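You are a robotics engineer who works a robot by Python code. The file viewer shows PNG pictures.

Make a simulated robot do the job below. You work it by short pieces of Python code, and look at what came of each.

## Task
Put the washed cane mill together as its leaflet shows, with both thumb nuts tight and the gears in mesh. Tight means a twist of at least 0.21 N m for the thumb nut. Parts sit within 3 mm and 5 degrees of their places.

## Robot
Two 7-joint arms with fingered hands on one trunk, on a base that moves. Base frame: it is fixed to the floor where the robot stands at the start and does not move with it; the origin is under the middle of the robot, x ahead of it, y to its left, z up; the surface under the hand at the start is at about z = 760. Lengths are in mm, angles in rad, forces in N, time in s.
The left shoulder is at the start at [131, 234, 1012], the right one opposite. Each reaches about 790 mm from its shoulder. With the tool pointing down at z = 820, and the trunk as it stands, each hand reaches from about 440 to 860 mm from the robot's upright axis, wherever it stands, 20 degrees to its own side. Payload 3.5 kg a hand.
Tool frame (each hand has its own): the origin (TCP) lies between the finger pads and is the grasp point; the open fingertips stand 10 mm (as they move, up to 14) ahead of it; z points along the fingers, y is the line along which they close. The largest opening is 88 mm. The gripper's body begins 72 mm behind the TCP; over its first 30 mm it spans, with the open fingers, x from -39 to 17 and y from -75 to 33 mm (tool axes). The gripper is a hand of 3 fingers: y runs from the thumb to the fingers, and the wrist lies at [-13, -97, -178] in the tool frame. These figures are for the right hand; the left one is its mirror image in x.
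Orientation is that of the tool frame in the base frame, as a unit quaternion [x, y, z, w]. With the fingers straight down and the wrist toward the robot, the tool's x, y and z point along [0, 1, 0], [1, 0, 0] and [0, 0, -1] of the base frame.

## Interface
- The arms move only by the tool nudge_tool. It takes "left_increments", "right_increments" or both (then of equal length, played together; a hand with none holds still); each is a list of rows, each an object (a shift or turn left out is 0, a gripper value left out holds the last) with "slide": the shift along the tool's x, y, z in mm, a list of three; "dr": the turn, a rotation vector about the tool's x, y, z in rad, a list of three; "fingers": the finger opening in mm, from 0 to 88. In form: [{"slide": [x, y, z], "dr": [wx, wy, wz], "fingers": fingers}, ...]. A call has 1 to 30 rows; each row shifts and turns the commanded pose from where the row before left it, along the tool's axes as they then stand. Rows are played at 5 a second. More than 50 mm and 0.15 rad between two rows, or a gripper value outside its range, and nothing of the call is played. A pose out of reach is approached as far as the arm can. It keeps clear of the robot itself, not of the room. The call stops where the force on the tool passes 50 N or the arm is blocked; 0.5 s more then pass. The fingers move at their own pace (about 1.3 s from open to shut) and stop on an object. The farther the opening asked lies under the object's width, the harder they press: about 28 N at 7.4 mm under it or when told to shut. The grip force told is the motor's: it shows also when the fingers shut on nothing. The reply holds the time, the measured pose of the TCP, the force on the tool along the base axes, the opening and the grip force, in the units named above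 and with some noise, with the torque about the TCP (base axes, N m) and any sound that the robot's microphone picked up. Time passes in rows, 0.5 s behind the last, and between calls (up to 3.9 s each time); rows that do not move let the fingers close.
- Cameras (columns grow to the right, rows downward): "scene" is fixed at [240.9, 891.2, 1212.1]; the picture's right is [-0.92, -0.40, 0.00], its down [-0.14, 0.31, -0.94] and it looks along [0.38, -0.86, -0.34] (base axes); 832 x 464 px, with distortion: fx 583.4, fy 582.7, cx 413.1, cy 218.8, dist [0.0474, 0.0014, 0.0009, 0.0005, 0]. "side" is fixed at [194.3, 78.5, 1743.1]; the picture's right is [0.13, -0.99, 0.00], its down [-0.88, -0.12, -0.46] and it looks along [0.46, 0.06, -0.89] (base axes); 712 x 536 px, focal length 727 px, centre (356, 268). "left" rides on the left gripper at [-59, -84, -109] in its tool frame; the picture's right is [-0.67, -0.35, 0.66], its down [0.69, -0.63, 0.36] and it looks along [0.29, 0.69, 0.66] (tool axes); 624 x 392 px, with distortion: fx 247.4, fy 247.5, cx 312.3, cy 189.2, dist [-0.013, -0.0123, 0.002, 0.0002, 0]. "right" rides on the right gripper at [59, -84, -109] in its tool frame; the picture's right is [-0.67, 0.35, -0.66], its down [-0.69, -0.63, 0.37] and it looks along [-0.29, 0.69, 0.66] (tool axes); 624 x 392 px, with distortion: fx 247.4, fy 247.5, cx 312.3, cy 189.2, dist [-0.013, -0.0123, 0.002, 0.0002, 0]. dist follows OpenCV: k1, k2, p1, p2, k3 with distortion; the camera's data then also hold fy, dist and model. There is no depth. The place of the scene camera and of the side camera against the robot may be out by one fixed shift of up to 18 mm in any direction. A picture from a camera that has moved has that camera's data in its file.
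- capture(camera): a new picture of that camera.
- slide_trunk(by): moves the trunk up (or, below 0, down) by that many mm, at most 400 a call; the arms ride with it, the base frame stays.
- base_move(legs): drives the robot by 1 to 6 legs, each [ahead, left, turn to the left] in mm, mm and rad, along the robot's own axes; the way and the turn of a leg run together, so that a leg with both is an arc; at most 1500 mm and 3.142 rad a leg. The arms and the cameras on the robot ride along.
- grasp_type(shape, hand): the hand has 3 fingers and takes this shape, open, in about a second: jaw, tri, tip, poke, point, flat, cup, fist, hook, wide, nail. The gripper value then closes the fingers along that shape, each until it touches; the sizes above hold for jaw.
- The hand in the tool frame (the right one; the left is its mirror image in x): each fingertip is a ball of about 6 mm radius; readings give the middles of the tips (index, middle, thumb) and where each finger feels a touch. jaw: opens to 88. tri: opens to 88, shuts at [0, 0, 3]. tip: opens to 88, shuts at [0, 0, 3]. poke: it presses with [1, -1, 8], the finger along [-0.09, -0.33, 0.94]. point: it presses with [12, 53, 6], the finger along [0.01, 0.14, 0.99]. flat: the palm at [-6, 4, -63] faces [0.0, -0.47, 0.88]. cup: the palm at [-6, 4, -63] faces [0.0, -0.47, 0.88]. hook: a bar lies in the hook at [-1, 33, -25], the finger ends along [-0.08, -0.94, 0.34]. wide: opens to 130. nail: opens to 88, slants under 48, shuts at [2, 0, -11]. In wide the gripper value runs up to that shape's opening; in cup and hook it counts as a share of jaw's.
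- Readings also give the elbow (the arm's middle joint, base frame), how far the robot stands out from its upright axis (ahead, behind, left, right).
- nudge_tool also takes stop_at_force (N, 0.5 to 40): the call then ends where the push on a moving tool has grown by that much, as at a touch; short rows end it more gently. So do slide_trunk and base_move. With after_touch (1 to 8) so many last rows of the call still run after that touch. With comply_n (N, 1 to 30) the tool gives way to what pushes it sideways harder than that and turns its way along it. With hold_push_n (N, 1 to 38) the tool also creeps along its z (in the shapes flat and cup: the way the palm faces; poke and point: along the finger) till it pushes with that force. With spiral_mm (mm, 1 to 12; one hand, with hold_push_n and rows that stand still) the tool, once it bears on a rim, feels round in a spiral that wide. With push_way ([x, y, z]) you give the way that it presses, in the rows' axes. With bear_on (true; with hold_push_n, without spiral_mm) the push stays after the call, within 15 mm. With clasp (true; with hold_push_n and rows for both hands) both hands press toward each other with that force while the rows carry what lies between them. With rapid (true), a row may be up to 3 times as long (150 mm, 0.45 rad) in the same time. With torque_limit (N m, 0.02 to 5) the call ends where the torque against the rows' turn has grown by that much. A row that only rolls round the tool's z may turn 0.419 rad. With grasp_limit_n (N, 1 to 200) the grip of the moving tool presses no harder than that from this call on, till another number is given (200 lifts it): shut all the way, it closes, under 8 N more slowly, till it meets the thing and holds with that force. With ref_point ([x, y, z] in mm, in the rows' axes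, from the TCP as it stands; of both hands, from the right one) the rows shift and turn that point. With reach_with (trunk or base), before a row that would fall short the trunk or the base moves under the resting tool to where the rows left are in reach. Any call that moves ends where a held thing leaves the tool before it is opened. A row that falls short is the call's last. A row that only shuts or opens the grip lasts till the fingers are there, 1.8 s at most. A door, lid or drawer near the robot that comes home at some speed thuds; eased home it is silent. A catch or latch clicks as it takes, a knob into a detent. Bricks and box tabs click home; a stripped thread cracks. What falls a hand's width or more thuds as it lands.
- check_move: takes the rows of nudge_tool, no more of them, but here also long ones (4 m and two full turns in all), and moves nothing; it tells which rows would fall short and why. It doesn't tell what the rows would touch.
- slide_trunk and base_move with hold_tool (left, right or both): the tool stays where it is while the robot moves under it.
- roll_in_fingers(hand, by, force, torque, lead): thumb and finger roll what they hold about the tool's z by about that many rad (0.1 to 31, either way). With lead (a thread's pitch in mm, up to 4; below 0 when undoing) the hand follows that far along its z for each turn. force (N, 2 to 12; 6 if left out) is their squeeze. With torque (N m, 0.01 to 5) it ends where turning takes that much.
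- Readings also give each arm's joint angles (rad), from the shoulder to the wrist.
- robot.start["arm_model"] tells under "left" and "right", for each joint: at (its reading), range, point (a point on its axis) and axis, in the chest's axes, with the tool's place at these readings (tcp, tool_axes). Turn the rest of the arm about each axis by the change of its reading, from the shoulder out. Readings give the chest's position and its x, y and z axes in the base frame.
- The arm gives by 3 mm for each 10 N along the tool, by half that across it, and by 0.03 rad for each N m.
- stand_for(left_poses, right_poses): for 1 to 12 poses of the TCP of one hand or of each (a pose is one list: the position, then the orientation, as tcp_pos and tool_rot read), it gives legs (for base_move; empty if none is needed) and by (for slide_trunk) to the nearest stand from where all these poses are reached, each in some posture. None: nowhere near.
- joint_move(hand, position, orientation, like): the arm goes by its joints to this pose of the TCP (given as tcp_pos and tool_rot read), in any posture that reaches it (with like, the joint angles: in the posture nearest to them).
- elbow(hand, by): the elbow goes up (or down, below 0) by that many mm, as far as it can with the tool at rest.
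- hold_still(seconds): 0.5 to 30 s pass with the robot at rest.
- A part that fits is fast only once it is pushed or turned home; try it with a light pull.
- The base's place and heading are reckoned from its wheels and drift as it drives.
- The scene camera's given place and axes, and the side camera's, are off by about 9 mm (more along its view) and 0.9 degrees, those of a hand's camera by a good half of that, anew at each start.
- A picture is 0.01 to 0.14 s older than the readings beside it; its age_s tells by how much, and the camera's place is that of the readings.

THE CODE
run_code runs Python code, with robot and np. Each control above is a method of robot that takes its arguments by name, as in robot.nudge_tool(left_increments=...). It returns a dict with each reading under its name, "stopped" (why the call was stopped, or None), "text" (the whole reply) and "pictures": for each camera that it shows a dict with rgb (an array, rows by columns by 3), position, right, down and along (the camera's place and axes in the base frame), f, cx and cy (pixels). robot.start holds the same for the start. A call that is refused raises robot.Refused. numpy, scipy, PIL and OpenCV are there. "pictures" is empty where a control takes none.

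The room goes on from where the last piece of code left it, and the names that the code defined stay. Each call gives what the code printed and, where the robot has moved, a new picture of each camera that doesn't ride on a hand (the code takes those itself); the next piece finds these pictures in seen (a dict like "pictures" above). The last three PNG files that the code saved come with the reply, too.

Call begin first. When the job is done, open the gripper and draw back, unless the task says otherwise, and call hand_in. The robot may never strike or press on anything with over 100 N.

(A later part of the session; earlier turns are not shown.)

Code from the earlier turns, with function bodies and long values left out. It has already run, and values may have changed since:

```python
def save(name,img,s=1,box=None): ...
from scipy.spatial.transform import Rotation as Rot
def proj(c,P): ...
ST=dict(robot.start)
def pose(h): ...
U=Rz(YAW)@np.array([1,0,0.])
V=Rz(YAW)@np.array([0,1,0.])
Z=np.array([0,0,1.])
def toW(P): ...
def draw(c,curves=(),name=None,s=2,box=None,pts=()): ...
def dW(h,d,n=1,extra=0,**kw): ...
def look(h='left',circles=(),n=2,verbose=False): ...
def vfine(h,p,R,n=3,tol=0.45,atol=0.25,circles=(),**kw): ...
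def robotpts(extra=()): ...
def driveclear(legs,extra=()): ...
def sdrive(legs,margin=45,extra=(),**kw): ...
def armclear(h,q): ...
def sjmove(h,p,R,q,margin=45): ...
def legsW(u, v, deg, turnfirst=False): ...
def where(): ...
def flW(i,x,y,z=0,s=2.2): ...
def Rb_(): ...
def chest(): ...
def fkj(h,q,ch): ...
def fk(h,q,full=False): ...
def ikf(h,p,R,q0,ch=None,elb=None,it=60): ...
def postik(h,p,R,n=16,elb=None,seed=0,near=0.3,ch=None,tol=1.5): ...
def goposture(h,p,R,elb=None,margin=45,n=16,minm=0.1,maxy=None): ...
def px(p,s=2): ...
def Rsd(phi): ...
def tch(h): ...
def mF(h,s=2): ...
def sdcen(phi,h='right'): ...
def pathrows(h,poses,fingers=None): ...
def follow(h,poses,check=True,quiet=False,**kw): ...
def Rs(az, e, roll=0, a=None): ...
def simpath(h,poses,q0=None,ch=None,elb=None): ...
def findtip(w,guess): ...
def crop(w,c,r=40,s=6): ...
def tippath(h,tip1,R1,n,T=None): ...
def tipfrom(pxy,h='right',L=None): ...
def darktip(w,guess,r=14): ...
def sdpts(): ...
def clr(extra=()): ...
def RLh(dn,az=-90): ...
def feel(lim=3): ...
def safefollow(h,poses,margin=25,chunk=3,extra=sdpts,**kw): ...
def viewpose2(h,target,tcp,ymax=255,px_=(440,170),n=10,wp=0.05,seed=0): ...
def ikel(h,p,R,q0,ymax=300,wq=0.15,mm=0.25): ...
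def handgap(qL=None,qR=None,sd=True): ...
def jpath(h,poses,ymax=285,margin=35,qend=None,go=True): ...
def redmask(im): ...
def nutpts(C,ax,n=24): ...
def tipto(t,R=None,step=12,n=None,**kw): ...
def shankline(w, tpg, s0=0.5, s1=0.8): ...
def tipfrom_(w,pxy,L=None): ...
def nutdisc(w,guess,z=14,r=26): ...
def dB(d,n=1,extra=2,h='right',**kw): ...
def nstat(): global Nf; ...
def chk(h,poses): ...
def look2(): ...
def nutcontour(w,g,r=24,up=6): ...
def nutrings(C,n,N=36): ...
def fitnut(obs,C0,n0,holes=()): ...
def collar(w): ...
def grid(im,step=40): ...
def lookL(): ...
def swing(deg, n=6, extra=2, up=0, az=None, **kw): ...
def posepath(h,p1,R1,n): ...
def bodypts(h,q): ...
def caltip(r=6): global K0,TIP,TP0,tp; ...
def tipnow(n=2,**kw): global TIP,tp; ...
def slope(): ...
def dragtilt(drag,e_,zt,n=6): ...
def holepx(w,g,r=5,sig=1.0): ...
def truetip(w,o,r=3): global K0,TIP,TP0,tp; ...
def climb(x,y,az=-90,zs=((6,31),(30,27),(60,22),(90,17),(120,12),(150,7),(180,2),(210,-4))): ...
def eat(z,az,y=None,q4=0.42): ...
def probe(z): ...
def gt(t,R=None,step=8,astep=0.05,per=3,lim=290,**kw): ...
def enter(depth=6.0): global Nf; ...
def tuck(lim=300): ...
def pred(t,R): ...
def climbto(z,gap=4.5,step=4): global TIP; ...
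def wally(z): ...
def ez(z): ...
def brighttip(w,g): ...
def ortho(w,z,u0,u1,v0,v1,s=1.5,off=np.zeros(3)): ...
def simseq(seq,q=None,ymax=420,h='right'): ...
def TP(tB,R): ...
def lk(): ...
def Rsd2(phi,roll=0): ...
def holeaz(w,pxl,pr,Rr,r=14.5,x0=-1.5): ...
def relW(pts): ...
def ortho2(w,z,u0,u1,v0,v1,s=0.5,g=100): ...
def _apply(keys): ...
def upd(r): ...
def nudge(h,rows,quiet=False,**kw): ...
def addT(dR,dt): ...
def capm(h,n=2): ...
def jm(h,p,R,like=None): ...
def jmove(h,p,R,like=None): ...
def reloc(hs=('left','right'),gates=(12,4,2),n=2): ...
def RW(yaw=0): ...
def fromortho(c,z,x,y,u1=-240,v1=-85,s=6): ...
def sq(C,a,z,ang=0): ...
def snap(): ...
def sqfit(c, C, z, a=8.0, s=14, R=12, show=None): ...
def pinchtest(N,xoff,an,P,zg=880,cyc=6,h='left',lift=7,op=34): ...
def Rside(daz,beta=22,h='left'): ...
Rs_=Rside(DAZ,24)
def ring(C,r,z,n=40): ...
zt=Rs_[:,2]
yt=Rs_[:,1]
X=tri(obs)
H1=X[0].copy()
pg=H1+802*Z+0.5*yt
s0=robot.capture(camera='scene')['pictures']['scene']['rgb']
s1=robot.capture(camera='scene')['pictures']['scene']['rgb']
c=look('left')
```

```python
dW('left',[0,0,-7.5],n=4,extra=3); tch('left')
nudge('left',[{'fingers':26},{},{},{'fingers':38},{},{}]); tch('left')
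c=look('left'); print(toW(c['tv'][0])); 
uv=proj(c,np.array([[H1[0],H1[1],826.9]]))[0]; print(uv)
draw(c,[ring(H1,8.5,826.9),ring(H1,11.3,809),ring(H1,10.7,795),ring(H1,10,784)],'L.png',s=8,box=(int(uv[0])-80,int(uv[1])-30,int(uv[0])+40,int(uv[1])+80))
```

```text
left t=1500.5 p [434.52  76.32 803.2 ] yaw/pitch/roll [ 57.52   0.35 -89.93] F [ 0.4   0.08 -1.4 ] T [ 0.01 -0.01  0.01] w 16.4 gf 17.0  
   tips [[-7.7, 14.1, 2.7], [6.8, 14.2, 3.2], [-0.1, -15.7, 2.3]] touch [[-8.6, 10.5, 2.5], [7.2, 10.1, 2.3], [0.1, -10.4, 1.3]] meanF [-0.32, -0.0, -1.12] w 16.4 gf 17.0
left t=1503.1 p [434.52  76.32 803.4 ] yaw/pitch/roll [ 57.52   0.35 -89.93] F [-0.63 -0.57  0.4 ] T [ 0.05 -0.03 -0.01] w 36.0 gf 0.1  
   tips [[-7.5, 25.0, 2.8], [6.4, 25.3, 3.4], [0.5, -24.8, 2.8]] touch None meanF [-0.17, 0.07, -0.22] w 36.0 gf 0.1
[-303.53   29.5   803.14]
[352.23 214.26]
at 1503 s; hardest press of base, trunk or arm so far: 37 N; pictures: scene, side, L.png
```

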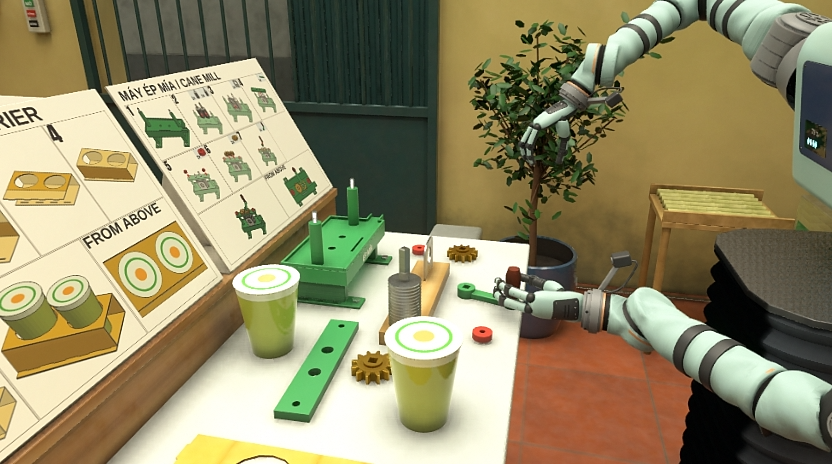

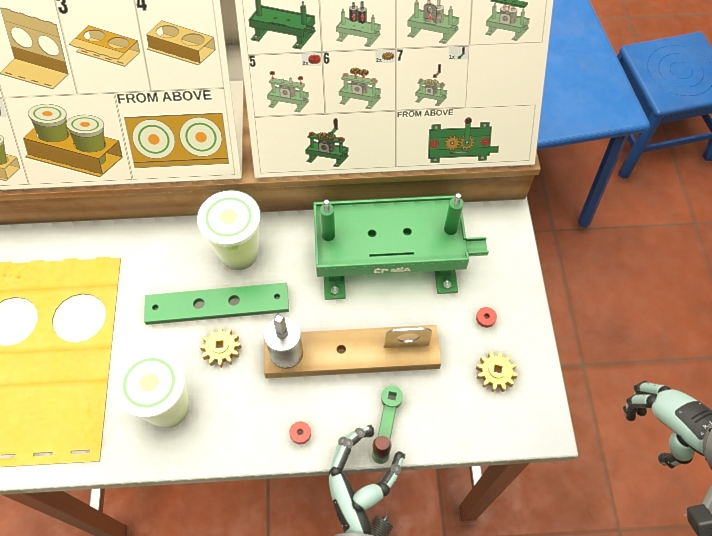

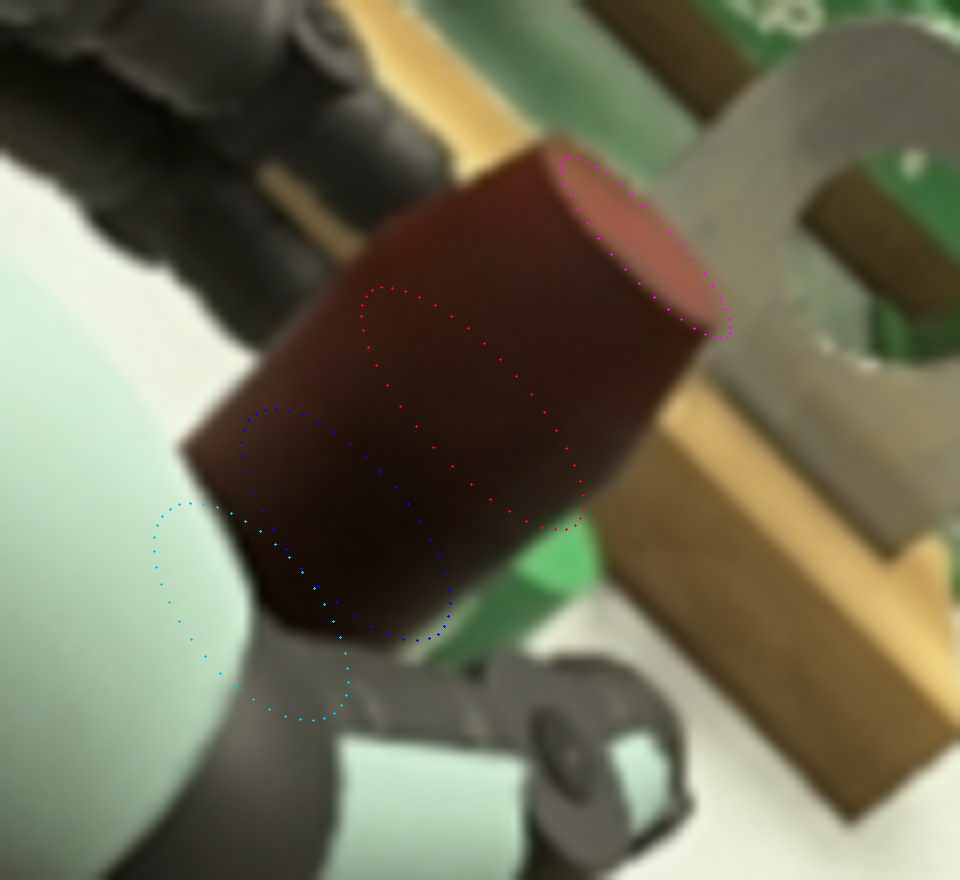

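```python
dW('left',[-0.3,0,-10.5],n=3,extra=2,stop_at_force=3); tch('left')
nudge('left',[{'fingers':28},{},{}],grasp_limit_n=12,quiet=True)
nudge('left',[{'fingers':0},{},{},{}],grasp_limit_n=12); tch('left')
nudge('left',[{'fingers':0},{},{}],grasp_limit_n=20); tch('left')
c=look('left'); print(toW(c['tv'][0])); save('L.png',c['rgb'],s=4,box=(240,140,440,340))
print(np.round(ST['left_joint angles'],2))
```

```text
left t=1504.3 p [434.11  76.14 791.7 ] yaw/pitch/roll [ 57.52   0.35 -89.93] F [0.05 0.9  0.9 ] T [0.03 0.05 0.01] w 36.0 gf 0.1  
   tips [[-7.5, 25.0, 2.8], [6.4, 25.3, 3.4], [0.5, -24.8, 2.8]] touch None meanF [0.09, -0.46, -0.13] w 36.0 gf 0.1
left t=1506.9 p [434.22  76.24 791.4 ] yaw/pitch/roll [ 57.52   0.35 -89.93] F [-0.33 -0.48  0.6 ] T [-0.01  0.04 -0.02] w 17.2 gf 12.3  
   tips [[-6.6, 13.0, 3.2], [7.2, 12.6, 2.3], [-0.1, -15.1, 2.0]] touch [[-7.9, 10.3, 2.3], [6.8, 10.6, 1.0], [-0.2, -10.8, 0.8]] meanF [0.19, 0.14, 0.17] w 17.2 gf 12.3
left t=1507.6 p [434.22  76.24 791.4 ] yaw/pitch/roll [ 57.52   0.35 -89.93] F [ 0.6  -0.03 -0.7 ] T [-0.02  0.05 -0.02] w 14.8 gf 19.8  
   tips [[-7.7, 13.8, 2.8], [8.4, 13.3, 2.9], [-0.3, -13.8, 3.1]] touch [[-7.2, 9.5, 1.9], [8.2, 8.8, 1.6], [-0.2, -11.2, 0.8]] meanF [0.12, 0.06, -0.05] w 14.8 gf 19.8
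[-303.22   29.99  792.45]
[ 0.31  0.22 -0.87  1.6   1.51  0.96 -0.18]
at 1508 s; hardest press of base, trunk or arm so far: 37 N; pictures: scene, side, L.png
```

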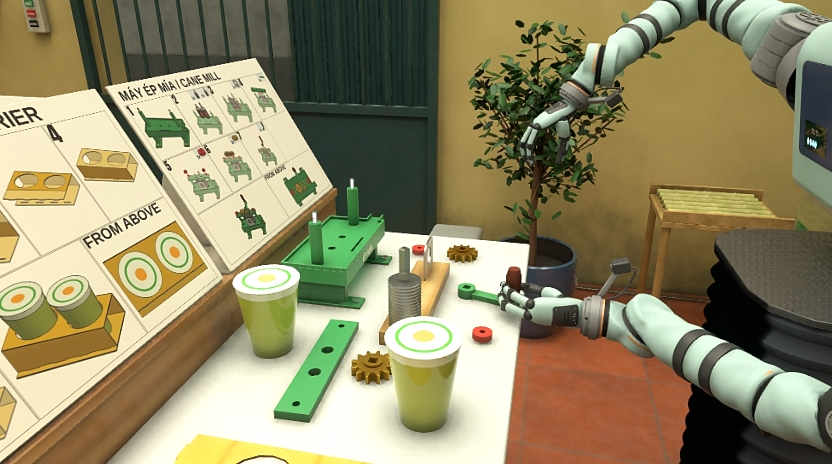

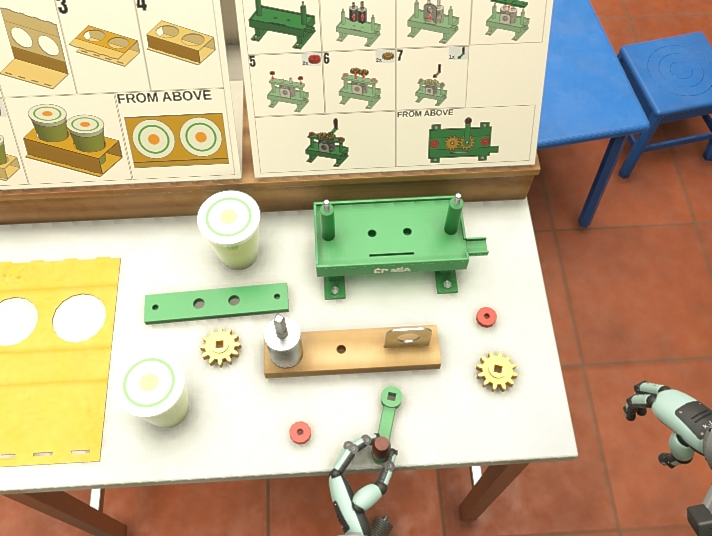

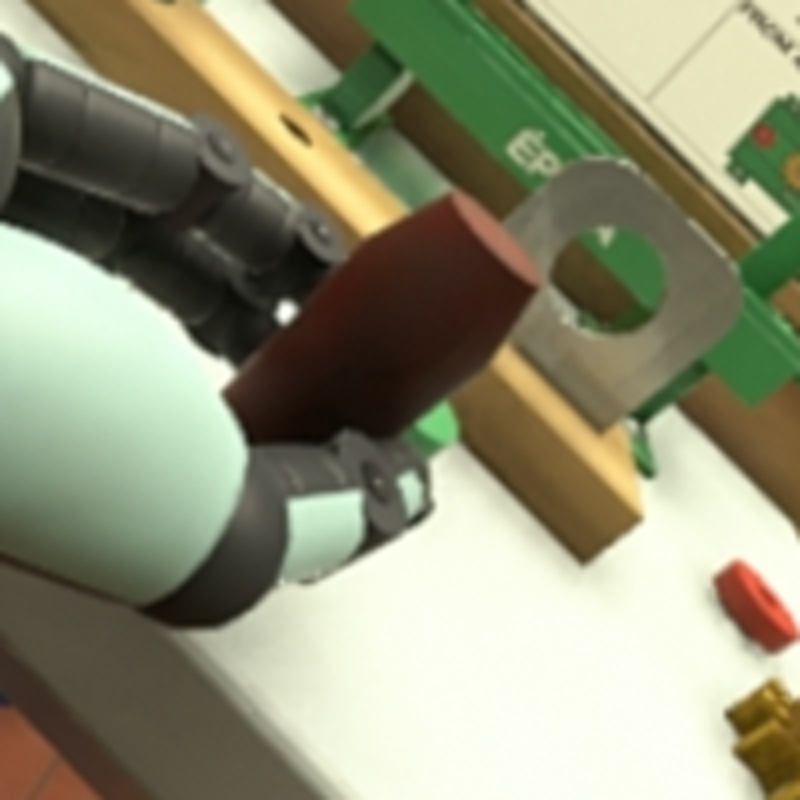

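```python
p0,R0=pose('left')
DAZ2=-16.3
d=np.cos(np.radians(DAZ2))*U+np.sin(np.radians(DAZ2))*V; a=np.cross(Z,d)
E=p0+95*d; E[2]=p0[2]-31.2
def pitchpose(th,back=0.35):
    Rr=Rot.from_rotvec(a*np.radians(th)).as_matrix()
    return E-d*back*th+Rr@(p0-E), Rr@R0
poses=[pitchpose(t) for t in np.arange(3,55,3)]
print(chk('left',poses))
print([np.round(toW(p)) for p,R in poses[::3]])
print(chk('left',[pitchpose(t) for t in np.arange(4,91,4)]))
# crank model in tool frame
CK=dict(o=R0.T@(np.r_[p0[:2]+0.5*R0[:2,2],E[2]]-p0), d=R0.T@d, s=R0.T@Z)
print(CK)
```

```text
ok
[array([-304.,   28.,  796.]), array([-300.,   26.,  810.]), array([-295.,   25.,  823.]), array([-287.,   23.,  835.]), array([-279.,   20.,  844.]), array([-268.,   17.,  852.])]
ok
{'o': array([31.2 ,  0.19,  0.54]), 'd': array([-0.  ,  0.45,  0.89]), 's': array([-1.  , -0.01, -0.  ])}
at 1508 s; hardest press of base, trunk or arm so far: 37 N; pictures: scene, side
```

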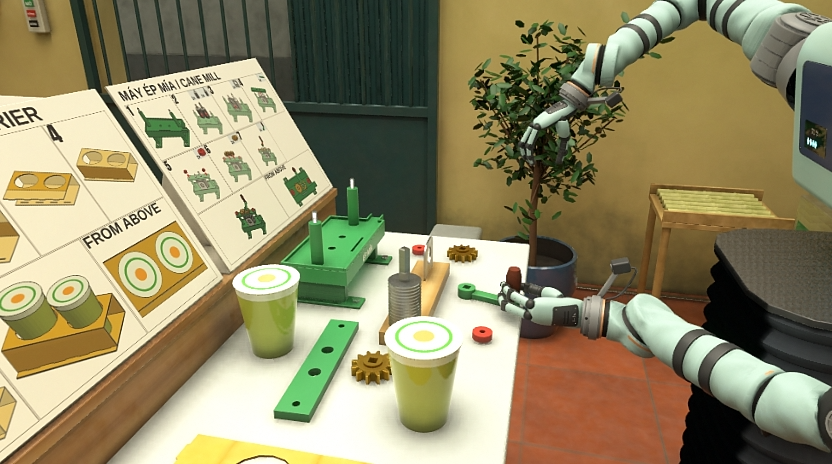

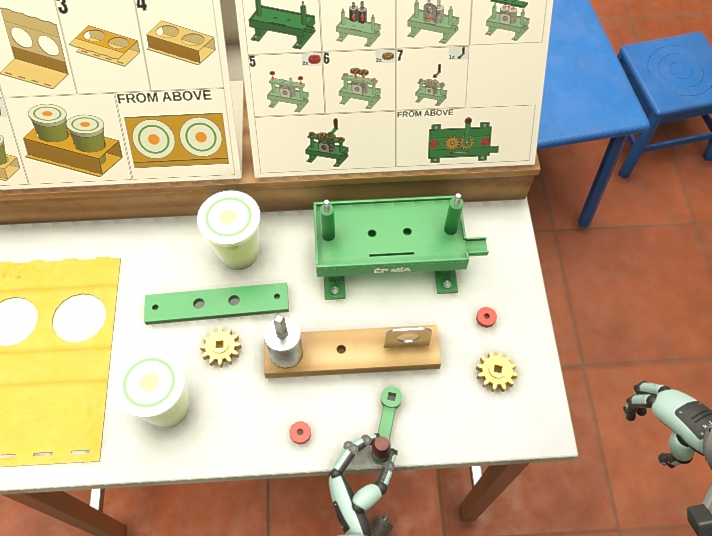

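```python
ims=[capm('left')['rgb'][170:270,290:390]]
follow('left',poses[:8]); tch('left'); ims.append(capm('left')['rgb'][170:270,290:390])
follow('left',[(p+0.5*Z,R) for p,R in poses[8:]]); tch('left'); ims.append(capm('left')['rgb'][170:270,290:390])
print(np.round(ST['left_joint angles'],2), toW(ST['left_elbow']))
save('L.png',np.hstack(ims),s=6)
```

```text
left t=1509.5 p [447.87  73.12 828.5 ] yaw/pitch/roll [ 59.76  10.6  -68.22] F [-0.28  0.42 -1.8 ] T [-0.01  0.01  0.  ] w 14.6 gf 19.3  
   tips [[-7.7, 13.8, 2.8], [6.9, 12.7, 2.7], [-1.3, -14.0, 2.1]] touch [[-8.6, 10.3, 1.3], [6.6, 9.2, 2.0], [-2.1, -10.4, 1.5]] meanF [0.12, 0.06, -0.05] w 14.6 gf 19.3
left t=1511.9 p [480.58  74.32 856.1 ] yaw/pitch/roll [ 68.19  21.18 -38.48] F [ 0.32  0.28 -1.2 ] T [ 0.01 -0.    0.04] w 14.5 gf 20.2  
   tips [[-7.7, 13.8, 2.8], [6.9, 12.7, 2.7], [-1.3, -14.0, 2.1]] touch [[-7.8, 9.7, 2.3], [7.1, 9.6, 2.0], [-1.5, -9.7, 1.8]] meanF [0.12, 0.06, -0.05] w 14.5 gf 20.2
[ 0.86  0.21 -0.7   1.77  2.51  2.13 -1.61] [-521.58  275.55  902.6 ]
at 1512 s; hardest press of base, trunk or arm so far: 37 N; pictures: scene, side, L.png
```

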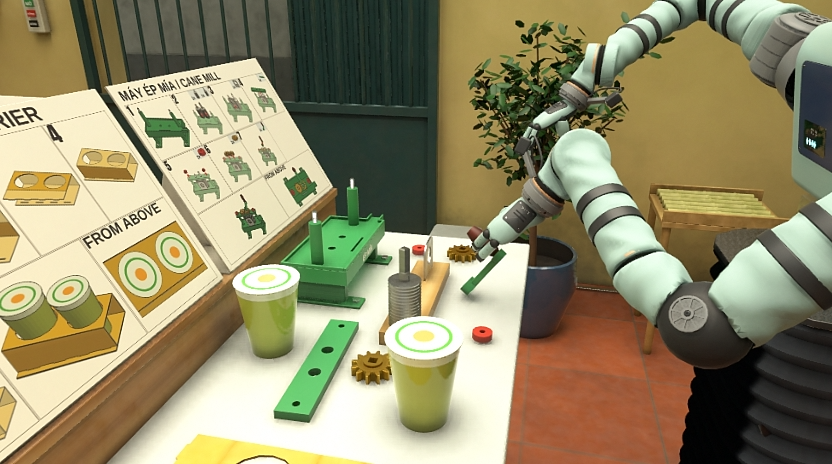

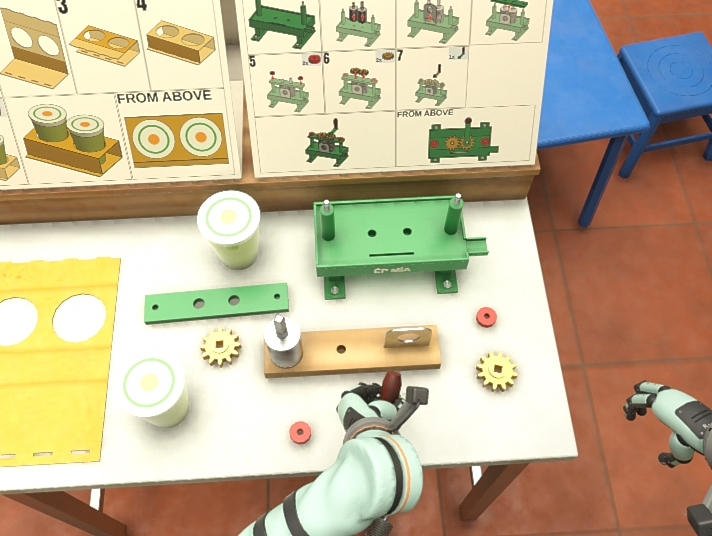

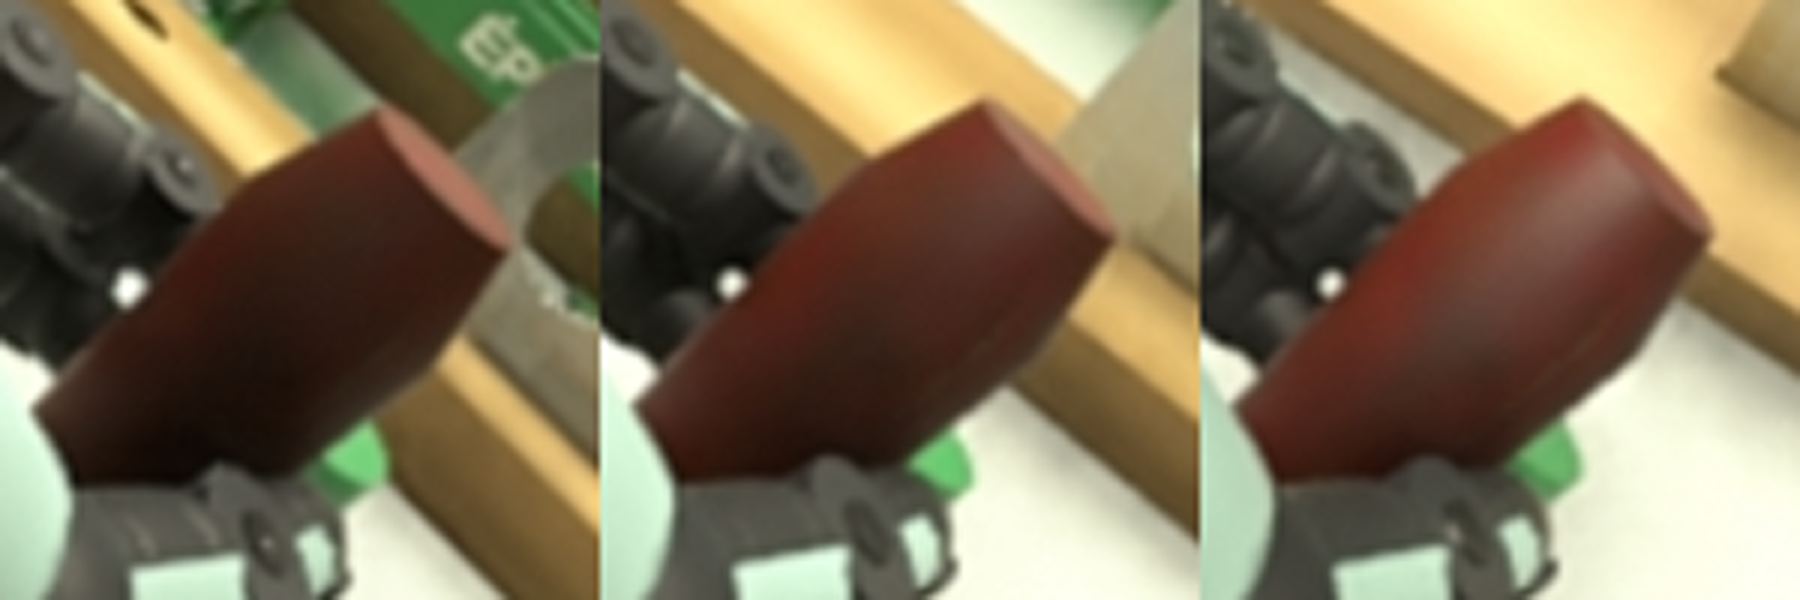

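```python
dW('left',[-5,0,25],n=5,extra=3); tch('left')
ims=[capm('left')['rgb'][170:270,290:390]]
p1,R1=pose('left')
Rh=Rot.from_rotvec(a*np.radians(90)).as_matrix()@R0
poses=posepath('left',p1+12*Z,Rh,10)
print(chk('left',poses))
follow('left',poses); nudge('left',[{}]*5); tch('left'); ims.append(capm('left')['rgb'][170:270,290:390])
print(np.round(ST['left_joint angles'],2), toW(ST['left_elbow']))
upd(robot.hold_still(seconds=5)); tch('left'); ims.append(capm('left')['rgb'][170:270,290:390])
save('L.png',np.hstack(ims),s=6)
```

```text
left t=1513.8 p [475.28  70.69 880.8 ] yaw/pitch/roll [ 68.2   21.4  -38.63] F [-0.22 -0.29 -0.2 ] T [-0.01  0.01  0.03] w 0.0 gf 9.5 STOP: stopped in row 8 (left hand): the held thing left the tool; the commanded pose is now the measured one
   tips [[-7.9, 5.9, 4.2], [7.2, 5.0, 4.6], [-0.5, -5.2, 4.1]] touch None meanF [-0.22, -0.08, -0.72] w 0.0 gf 9.5
ok
left t=1516.3 p [474.53  71.53 892.8 ] yaw/pitch/roll [84.26 26.6  -0.18] F [ 0.26 -0.71  0.  ] T [-0.   -0.02 -0.01] w 0.0 gf 20.1  
left t=1517.8 p [474.53  71.63 892.7 ] yaw/pitch/roll [84.23 26.48 -0.3 ] F [-0.66  0.84 -0.5 ] T [ 0.    0.   -0.02] w 0.0 gf 19.7  
   tips [[-8.3, 2.3, 3.0], [8.3, -5.8, -1.7], [0.6, 7.2, -0.6]] touch None meanF [0.06, 0.02, -0.14] w 0.0 gf 19.7
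[ 1.33  0.23 -0.75  1.29  2.81  2.73 -2.03] [-441.75  240.79 1020.4 ]
   tips [[-6.8, 0.9, 2.9], [8.3, -5.8, -1.7], [0.6, 7.2, -0.6]] touch None meanF [0.07, -0.07, 0.05] w 0.0 gf 19.7
at 1523 s; hardest press of base, trunk or arm so far: 37 N; pictures: scene, side, L.png
```

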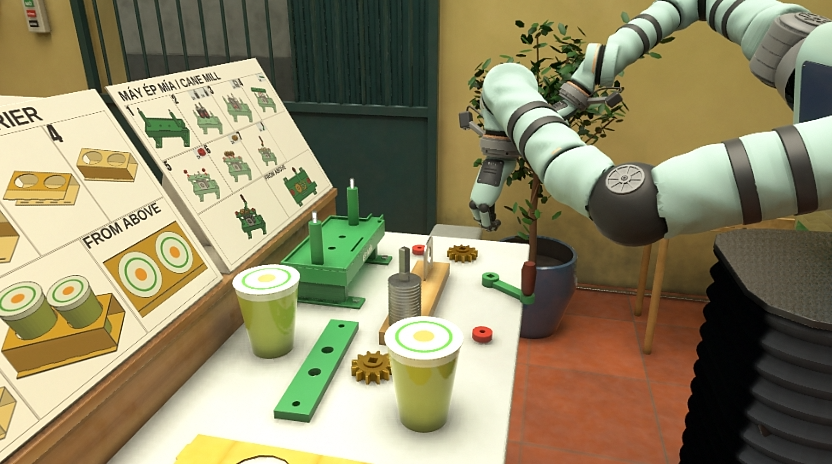

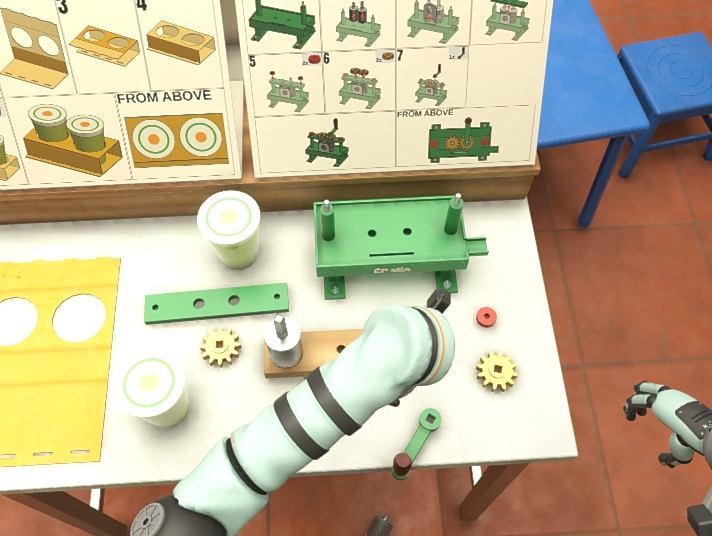

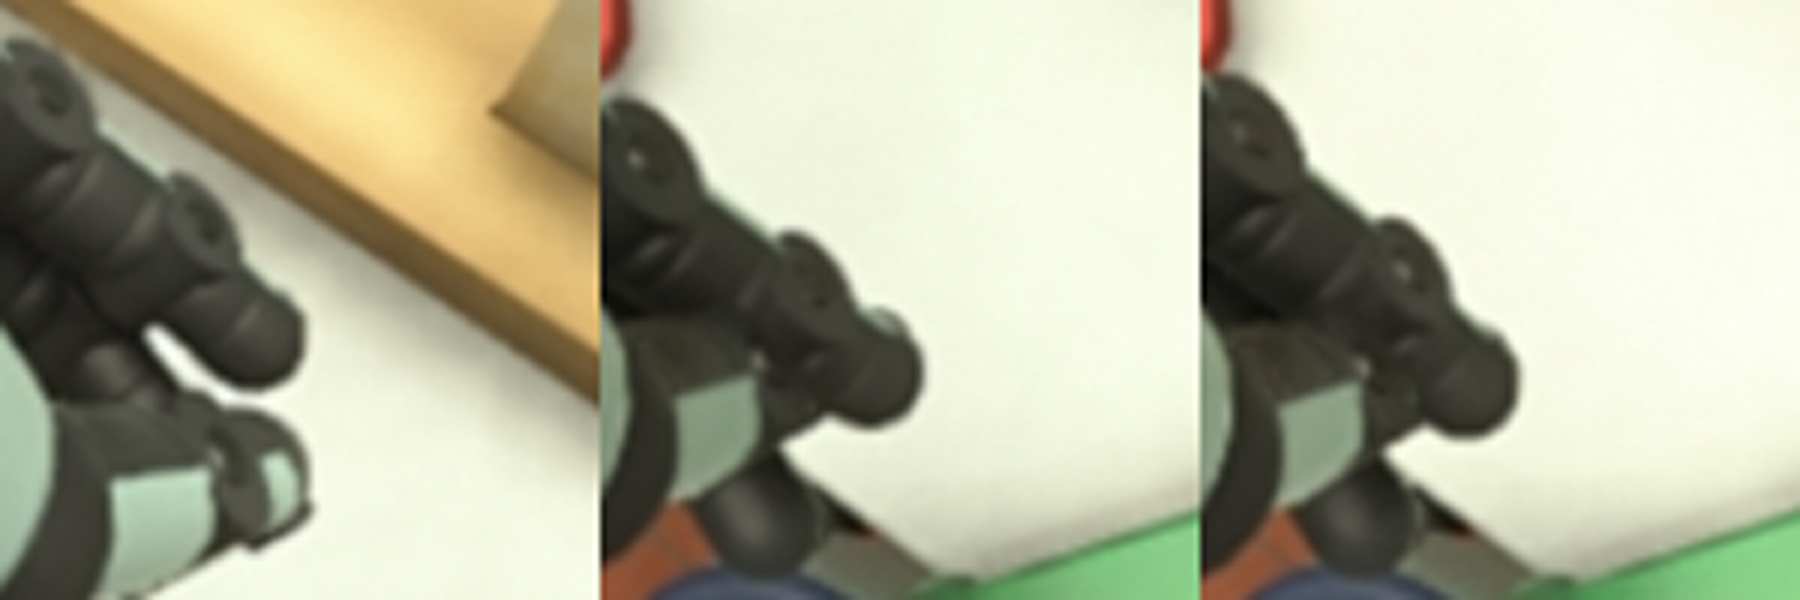

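```python
nudge('left',[{'fingers':50},{},{},{}],grasp_limit_n=12)
import types
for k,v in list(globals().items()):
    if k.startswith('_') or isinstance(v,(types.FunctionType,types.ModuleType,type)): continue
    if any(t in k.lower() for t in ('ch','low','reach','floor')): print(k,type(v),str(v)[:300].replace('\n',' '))
print(chest())
am=robot.start['arm_model']['left']
print(am)
```

```text
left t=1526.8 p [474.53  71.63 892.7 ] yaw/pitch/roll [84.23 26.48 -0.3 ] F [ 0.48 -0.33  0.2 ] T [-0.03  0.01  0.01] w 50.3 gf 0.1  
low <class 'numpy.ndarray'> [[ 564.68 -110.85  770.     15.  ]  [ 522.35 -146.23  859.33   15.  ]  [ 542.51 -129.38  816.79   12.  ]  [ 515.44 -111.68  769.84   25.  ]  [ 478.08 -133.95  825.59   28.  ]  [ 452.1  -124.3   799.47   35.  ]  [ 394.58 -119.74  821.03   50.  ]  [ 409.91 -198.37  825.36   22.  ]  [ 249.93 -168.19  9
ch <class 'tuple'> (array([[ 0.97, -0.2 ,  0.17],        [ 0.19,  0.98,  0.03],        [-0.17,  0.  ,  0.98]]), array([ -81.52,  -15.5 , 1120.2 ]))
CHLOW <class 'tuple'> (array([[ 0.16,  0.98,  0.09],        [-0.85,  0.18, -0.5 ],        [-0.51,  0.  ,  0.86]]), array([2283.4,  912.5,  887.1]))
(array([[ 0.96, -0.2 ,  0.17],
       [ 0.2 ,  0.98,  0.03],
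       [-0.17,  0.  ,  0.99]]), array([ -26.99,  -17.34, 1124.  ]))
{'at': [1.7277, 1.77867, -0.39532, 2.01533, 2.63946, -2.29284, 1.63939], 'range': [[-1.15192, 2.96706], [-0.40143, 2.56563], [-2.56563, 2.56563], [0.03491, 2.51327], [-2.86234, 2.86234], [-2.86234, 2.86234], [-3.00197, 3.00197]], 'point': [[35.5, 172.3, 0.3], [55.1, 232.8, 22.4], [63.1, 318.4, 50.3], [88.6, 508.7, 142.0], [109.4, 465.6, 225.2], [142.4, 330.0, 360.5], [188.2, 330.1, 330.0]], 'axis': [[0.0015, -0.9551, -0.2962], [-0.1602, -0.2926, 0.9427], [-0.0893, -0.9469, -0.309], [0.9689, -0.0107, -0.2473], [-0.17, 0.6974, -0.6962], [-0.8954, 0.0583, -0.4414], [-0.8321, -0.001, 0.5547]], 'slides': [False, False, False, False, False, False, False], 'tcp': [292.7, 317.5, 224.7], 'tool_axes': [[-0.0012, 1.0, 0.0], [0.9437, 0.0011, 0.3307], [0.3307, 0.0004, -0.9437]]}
at 1527 s; hardest press of base, trunk or arm so far: 37 N; pictures: scene, side
```

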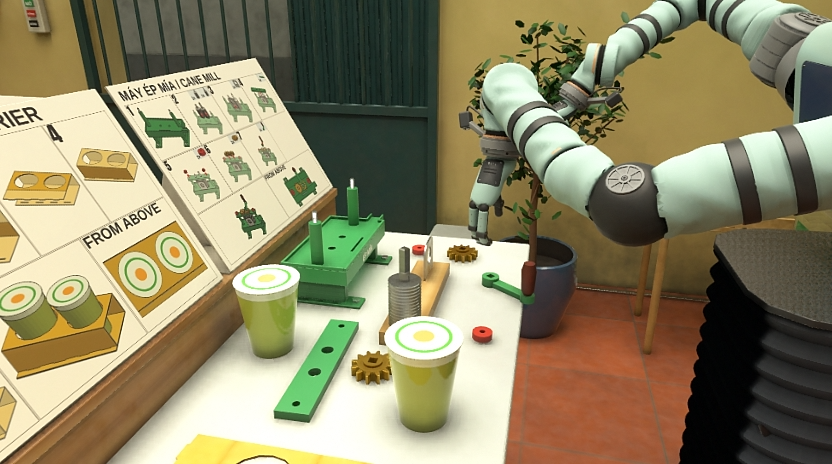

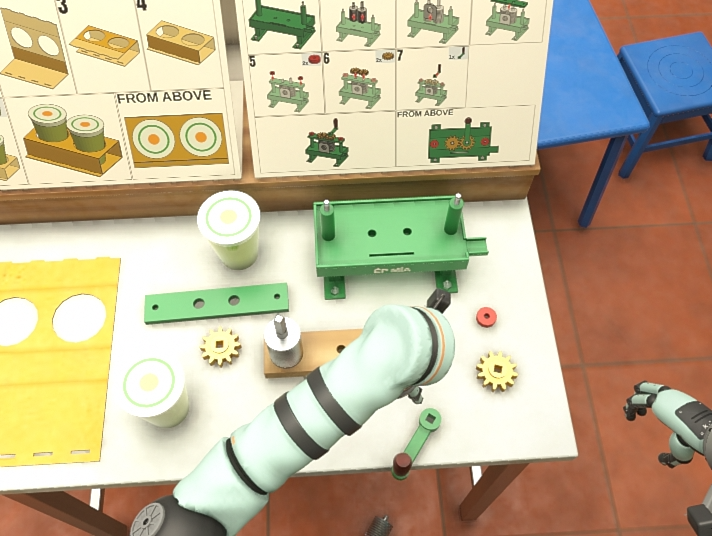

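```python
from scipy.optimize import minimize
AM=robot.start['arm_model']
def fkc(h,q):
    m=AM[h]; R=np.eye(3); t=np.zeros(3); pts=[]
    for i in range(7):
        p=np.array(m['point'][i]); ax=np.array(m['axis'][i]); ax=ax/np.linalg.norm(ax)
        pts.append(R@p+t)
        Ri=Rot.from_rotvec(ax*(q[i]-m['at'][i])).as_matrix()
        t=t+R@(p-Ri@p); R=R@Ri
    return R@np.array(m['tcp'])+t, R@np.array(m['tool_axes']).T, np.array(pts)
q=np.array(ST['left_joint angles']); Rc,pc=chest()
p,R,_=fkc('left',q); print(Rc@p+pc, fk('left',q)[0]); print(Rc@R, fk('left',q)[1])
pit=np.arcsin(0.507)
RcL=Rot.from_euler('y',pit).as_matrix()
rng=np.array(AM['left']['range'])
for name,tp in [('tcp',(0,0,0)),('cage',(0,0,-13)),('hook open',(0,33,-25)),('pocket1',(0,17,-43)),('pocket2',(0,0,-52))]:
    for q4min in (0.035,0.3):
        best=None
        for k in range(6):
            x0=np.random.RandomState(k).uniform(-.4,.4,7)+np.array([.5,0,0,.3,0,0,0])
            f=lambda q:(RcL@(fkc('left',q)[0]+fkc('left',q)[1]@np.array(tp)))[2]+887.1
            b=rng.copy(); b[3,0]=q4min
            r=minimize(f,np.clip(x0,b[:,0],b[:,1]),bounds=b,method='L-BFGS-B')
            if best is None or r.fun<best.fun: best=r
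        p,R,pts=fkc('left',best.x)
        print(name,q4min,round(best.fun,1),np.round(best.x,2),np.round(RcL@(p+R@np.array(tp))),'wr',np.round(RcL@pts[5]+[0,0,887.1]))
```

```text
[471.52  69.98 895.14] [471.52  69.98 895.14]
[[-1.    0.09 -0.04]
 [ 0.1   0.89 -0.44]
 [-0.01 -0.45 -0.89]] [[-1.    0.09 -0.04]
 [ 0.1   0.89 -0.44]
 [-0.01 -0.45 -0.89]]
tcp 0.035 73.6 [ 0.55 -0.05  1.59  0.2  -0.4   0.07 -0.19] [  41.  239. -813.] wr [ 41. 239. 277.]
tcp 0.3 74.4 [ 0.55 -0.11  1.58  0.3  -0.32  0.01 -0.1 ] [  41.  239. -813.] wr [ 41. 239. 277.]
cage 0.035 84.9 [ 0.55 -0.05  1.59  0.2  -0.45  0.04 -0.21] [  41.  239. -802.] wr [ 41. 239. 277.]
cage 0.3 85.7 [ 0.55 -0.11  1.58  0.3  -0.34 -0.03 -0.12] [  41.  239. -801.] wr [ 41. 239. 277.]
hook open 0.035 75.6 [ 0.55 -0.05  1.59  0.2  -0.38 -0.02 -1.86] [  41.  239. -812.] wr [ 41. 239. 277.]
hook open 0.3 76.4 [ 0.55 -0.11  1.58  0.3  -0.25 -0.08 -1.8 ] [  41.  239. -811.] wr [ 41. 239. 277.]
pocket1 0.035 99.6 [ 0.55 -0.05  1.59  0.2  -0.76 -0.14  0.03] [  41.  239. -787.] wr [ 41. 239. 277.]
pocket1 0.3 100.4 [ 0.55 -0.11  1.58  0.3  -0.27 -0.08 -1.71] [  41.  239. -787.] wr [ 41. 239. 277.]
pocket2 0.035 117.2 [ 0.55 -0.05  1.59  0.2  -0.84 -0.05 -0.45] [  41.  239. -770.] wr [ 41. 239. 277.]
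pocket2 0.3 118.0 [ 0.55 -0.11  1.58  0.3  -0.48 -0.12 -0.48] [  41.  239. -769.] wr [ 41. 239. 277.]
at 1527 s; hardest press of base, trunk or arm so far: 37 N; pictures: none, as the robot has not moved
```

```python
WRl=np.array([13,-97,-178.])
for shp in ['hook','fist','cup']:
    upd(robot.grasp_type(shape=shp,hand='left'))
    ims=[]
    for g in (88,66,50,36,24,12,0):
        nudge('left',[{'fingers':g},{},{}],quiet=True,grasp_limit_n=12)
        t=np.array(ST['left_fingertips']); print(shp,g,ST['left_grip_width'],ST['left_finger_force'],t.tolist(),np.round(np.linalg.norm((t-WRl)[:,1:],axis=1)))
        ims.append(capm('left',1)['rgb'][120:340,170:390])
    ims.append(ims[-1]*0)
    save(shp+'.png',np.vstack([np.hstack(ims[:4]),np.hstack(ims[4:])]),s=2)
upd(robot.grasp_type(shape='jaw',hand='left'))
```

```text
hook 88 40.1 0.0 [[-7.1, 27.5, -14.0], [8.5, 30.6, -7.2], [-40.6, 40.8, -35.0]] [206. 213. 199.]
hook 66 30.1 0.0 [[-7.7, 17.2, -19.4], [9.3, 18.5, -14.2], [-42.1, 40.9, -35.4]] [195. 200. 198.]
hook 50 22.5 0.0 [[-6.1, 11.4, -25.9], [8.6, 12.3, -21.8], [-40.8, 40.5, -34.9]] [187. 191. 198.]
hook 36 16.1 0.2 [[-6.6, 7.6, -30.9], [8.8, 8.6, -28.0], [-40.8, 40.5, -34.9]] [180. 183. 198.]
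hook 24 11.1 0.0 [[-5.1, 6.0, -35.8], [8.6, 6.3, -32.6], [-39.8, 40.8, -34.8]] [176. 178. 199.]
hook 12 5.5 0.2 [[-6.3, 2.0, -39.7], [8.6, 3.0, -38.0], [-41.4, 41.3, -34.7]] [170. 172. 199.]
hook 0 0.0 12.2 [[-5.9, 2.5, -47.7], [8.2, 2.6, -46.0], [-33.5, 43.3, -37.8]] [164. 165. 198.]
fist 88 0.0 0.0 [[-4.2, -4.3, -48.6], [8.1, -6.1, -47.7], [-16.9, 14.5, -16.0]] [159. 159. 197.]
fist 66 0.0 0.2 [[-4.2, -4.3, -48.6], [8.1, -6.1, -47.7], [-16.9, 14.5, -16.0]] [159. 159. 197.]
fist 50 0.0 0.0 [[-4.2, -4.3, -48.6], [8.1, -6.1, -47.7], [-16.9, 14.5, -16.0]] [159. 159. 197.]
fist 36 0.0 0.2 [[-4.2, -4.3, -48.6], [8.1, -6.1, -47.7], [-16.9, 14.5, -16.0]] [159. 159. 197.]
fist 24 0.0 0.0 [[-4.2, -4.3, -48.6], [8.1, -6.1, -47.7], [-16.9, 14.5, -16.0]] [159. 159. 197.]
fist 12 0.0 0.1 [[-4.2, -4.3, -48.6], [8.1, -6.1, -47.7], [-16.9, 14.5, -16.0]] [159. 159. 197.]
fist 0 0.0 0.0 [[-4.2, -4.3, -48.6], [8.1, -6.1, -47.7], [-16.9, 14.5, -16.0]] [159. 159. 197.]
cup 88 59.0 0.0 [[-15.7, 82.3, -24.1], [8.2, 90.5, -16.8], [-45.6, 34.5, -28.8]] [236. 247. 199.]
cup 66 44.5 0.1 [[-15.1, 78.4, -17.4], [8.1, 85.6, -12.9], [-45.0, 33.3, -29.6]] [238. 246. 197.]
cup 50 36.6 0.0 [[-14.9, 72.9, -13.8], [7.9, 81.4, -8.0], [-45.0, 34.4, -29.4]] [236. 246. 198.]
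cup 36 27.4 0.0 [[-13.6, 68.2, -9.7], [7.7, 75.9, -3.6], [-45.4, 34.4, -30.5]] [236. 246. 198.]
cup 24 17.0 0.0 [[-13.4, 61.6, -6.2], [7.8, 68.5, 0.4], [-45.4, 34.4, -30.5]] [234. 243. 198.]
cup 12 8.0 0.0 [[-12.5, 53.9, -2.1], [8.3, 60.7, 4.1], [-44.0, 34.4, -28.6]] [232. 241. 199.]
cup 0 0.0 0.2 [[-8.2, 21.9, -0.1], [8.3, 23.4, 5.6], [-45.2, 33.6, -29.0]] [214. 220. 198.]
at 1579 s; hardest press of base, trunk or arm so far: 37 N; pictures: scene, side, hook.png, fist.png, cup.png
```

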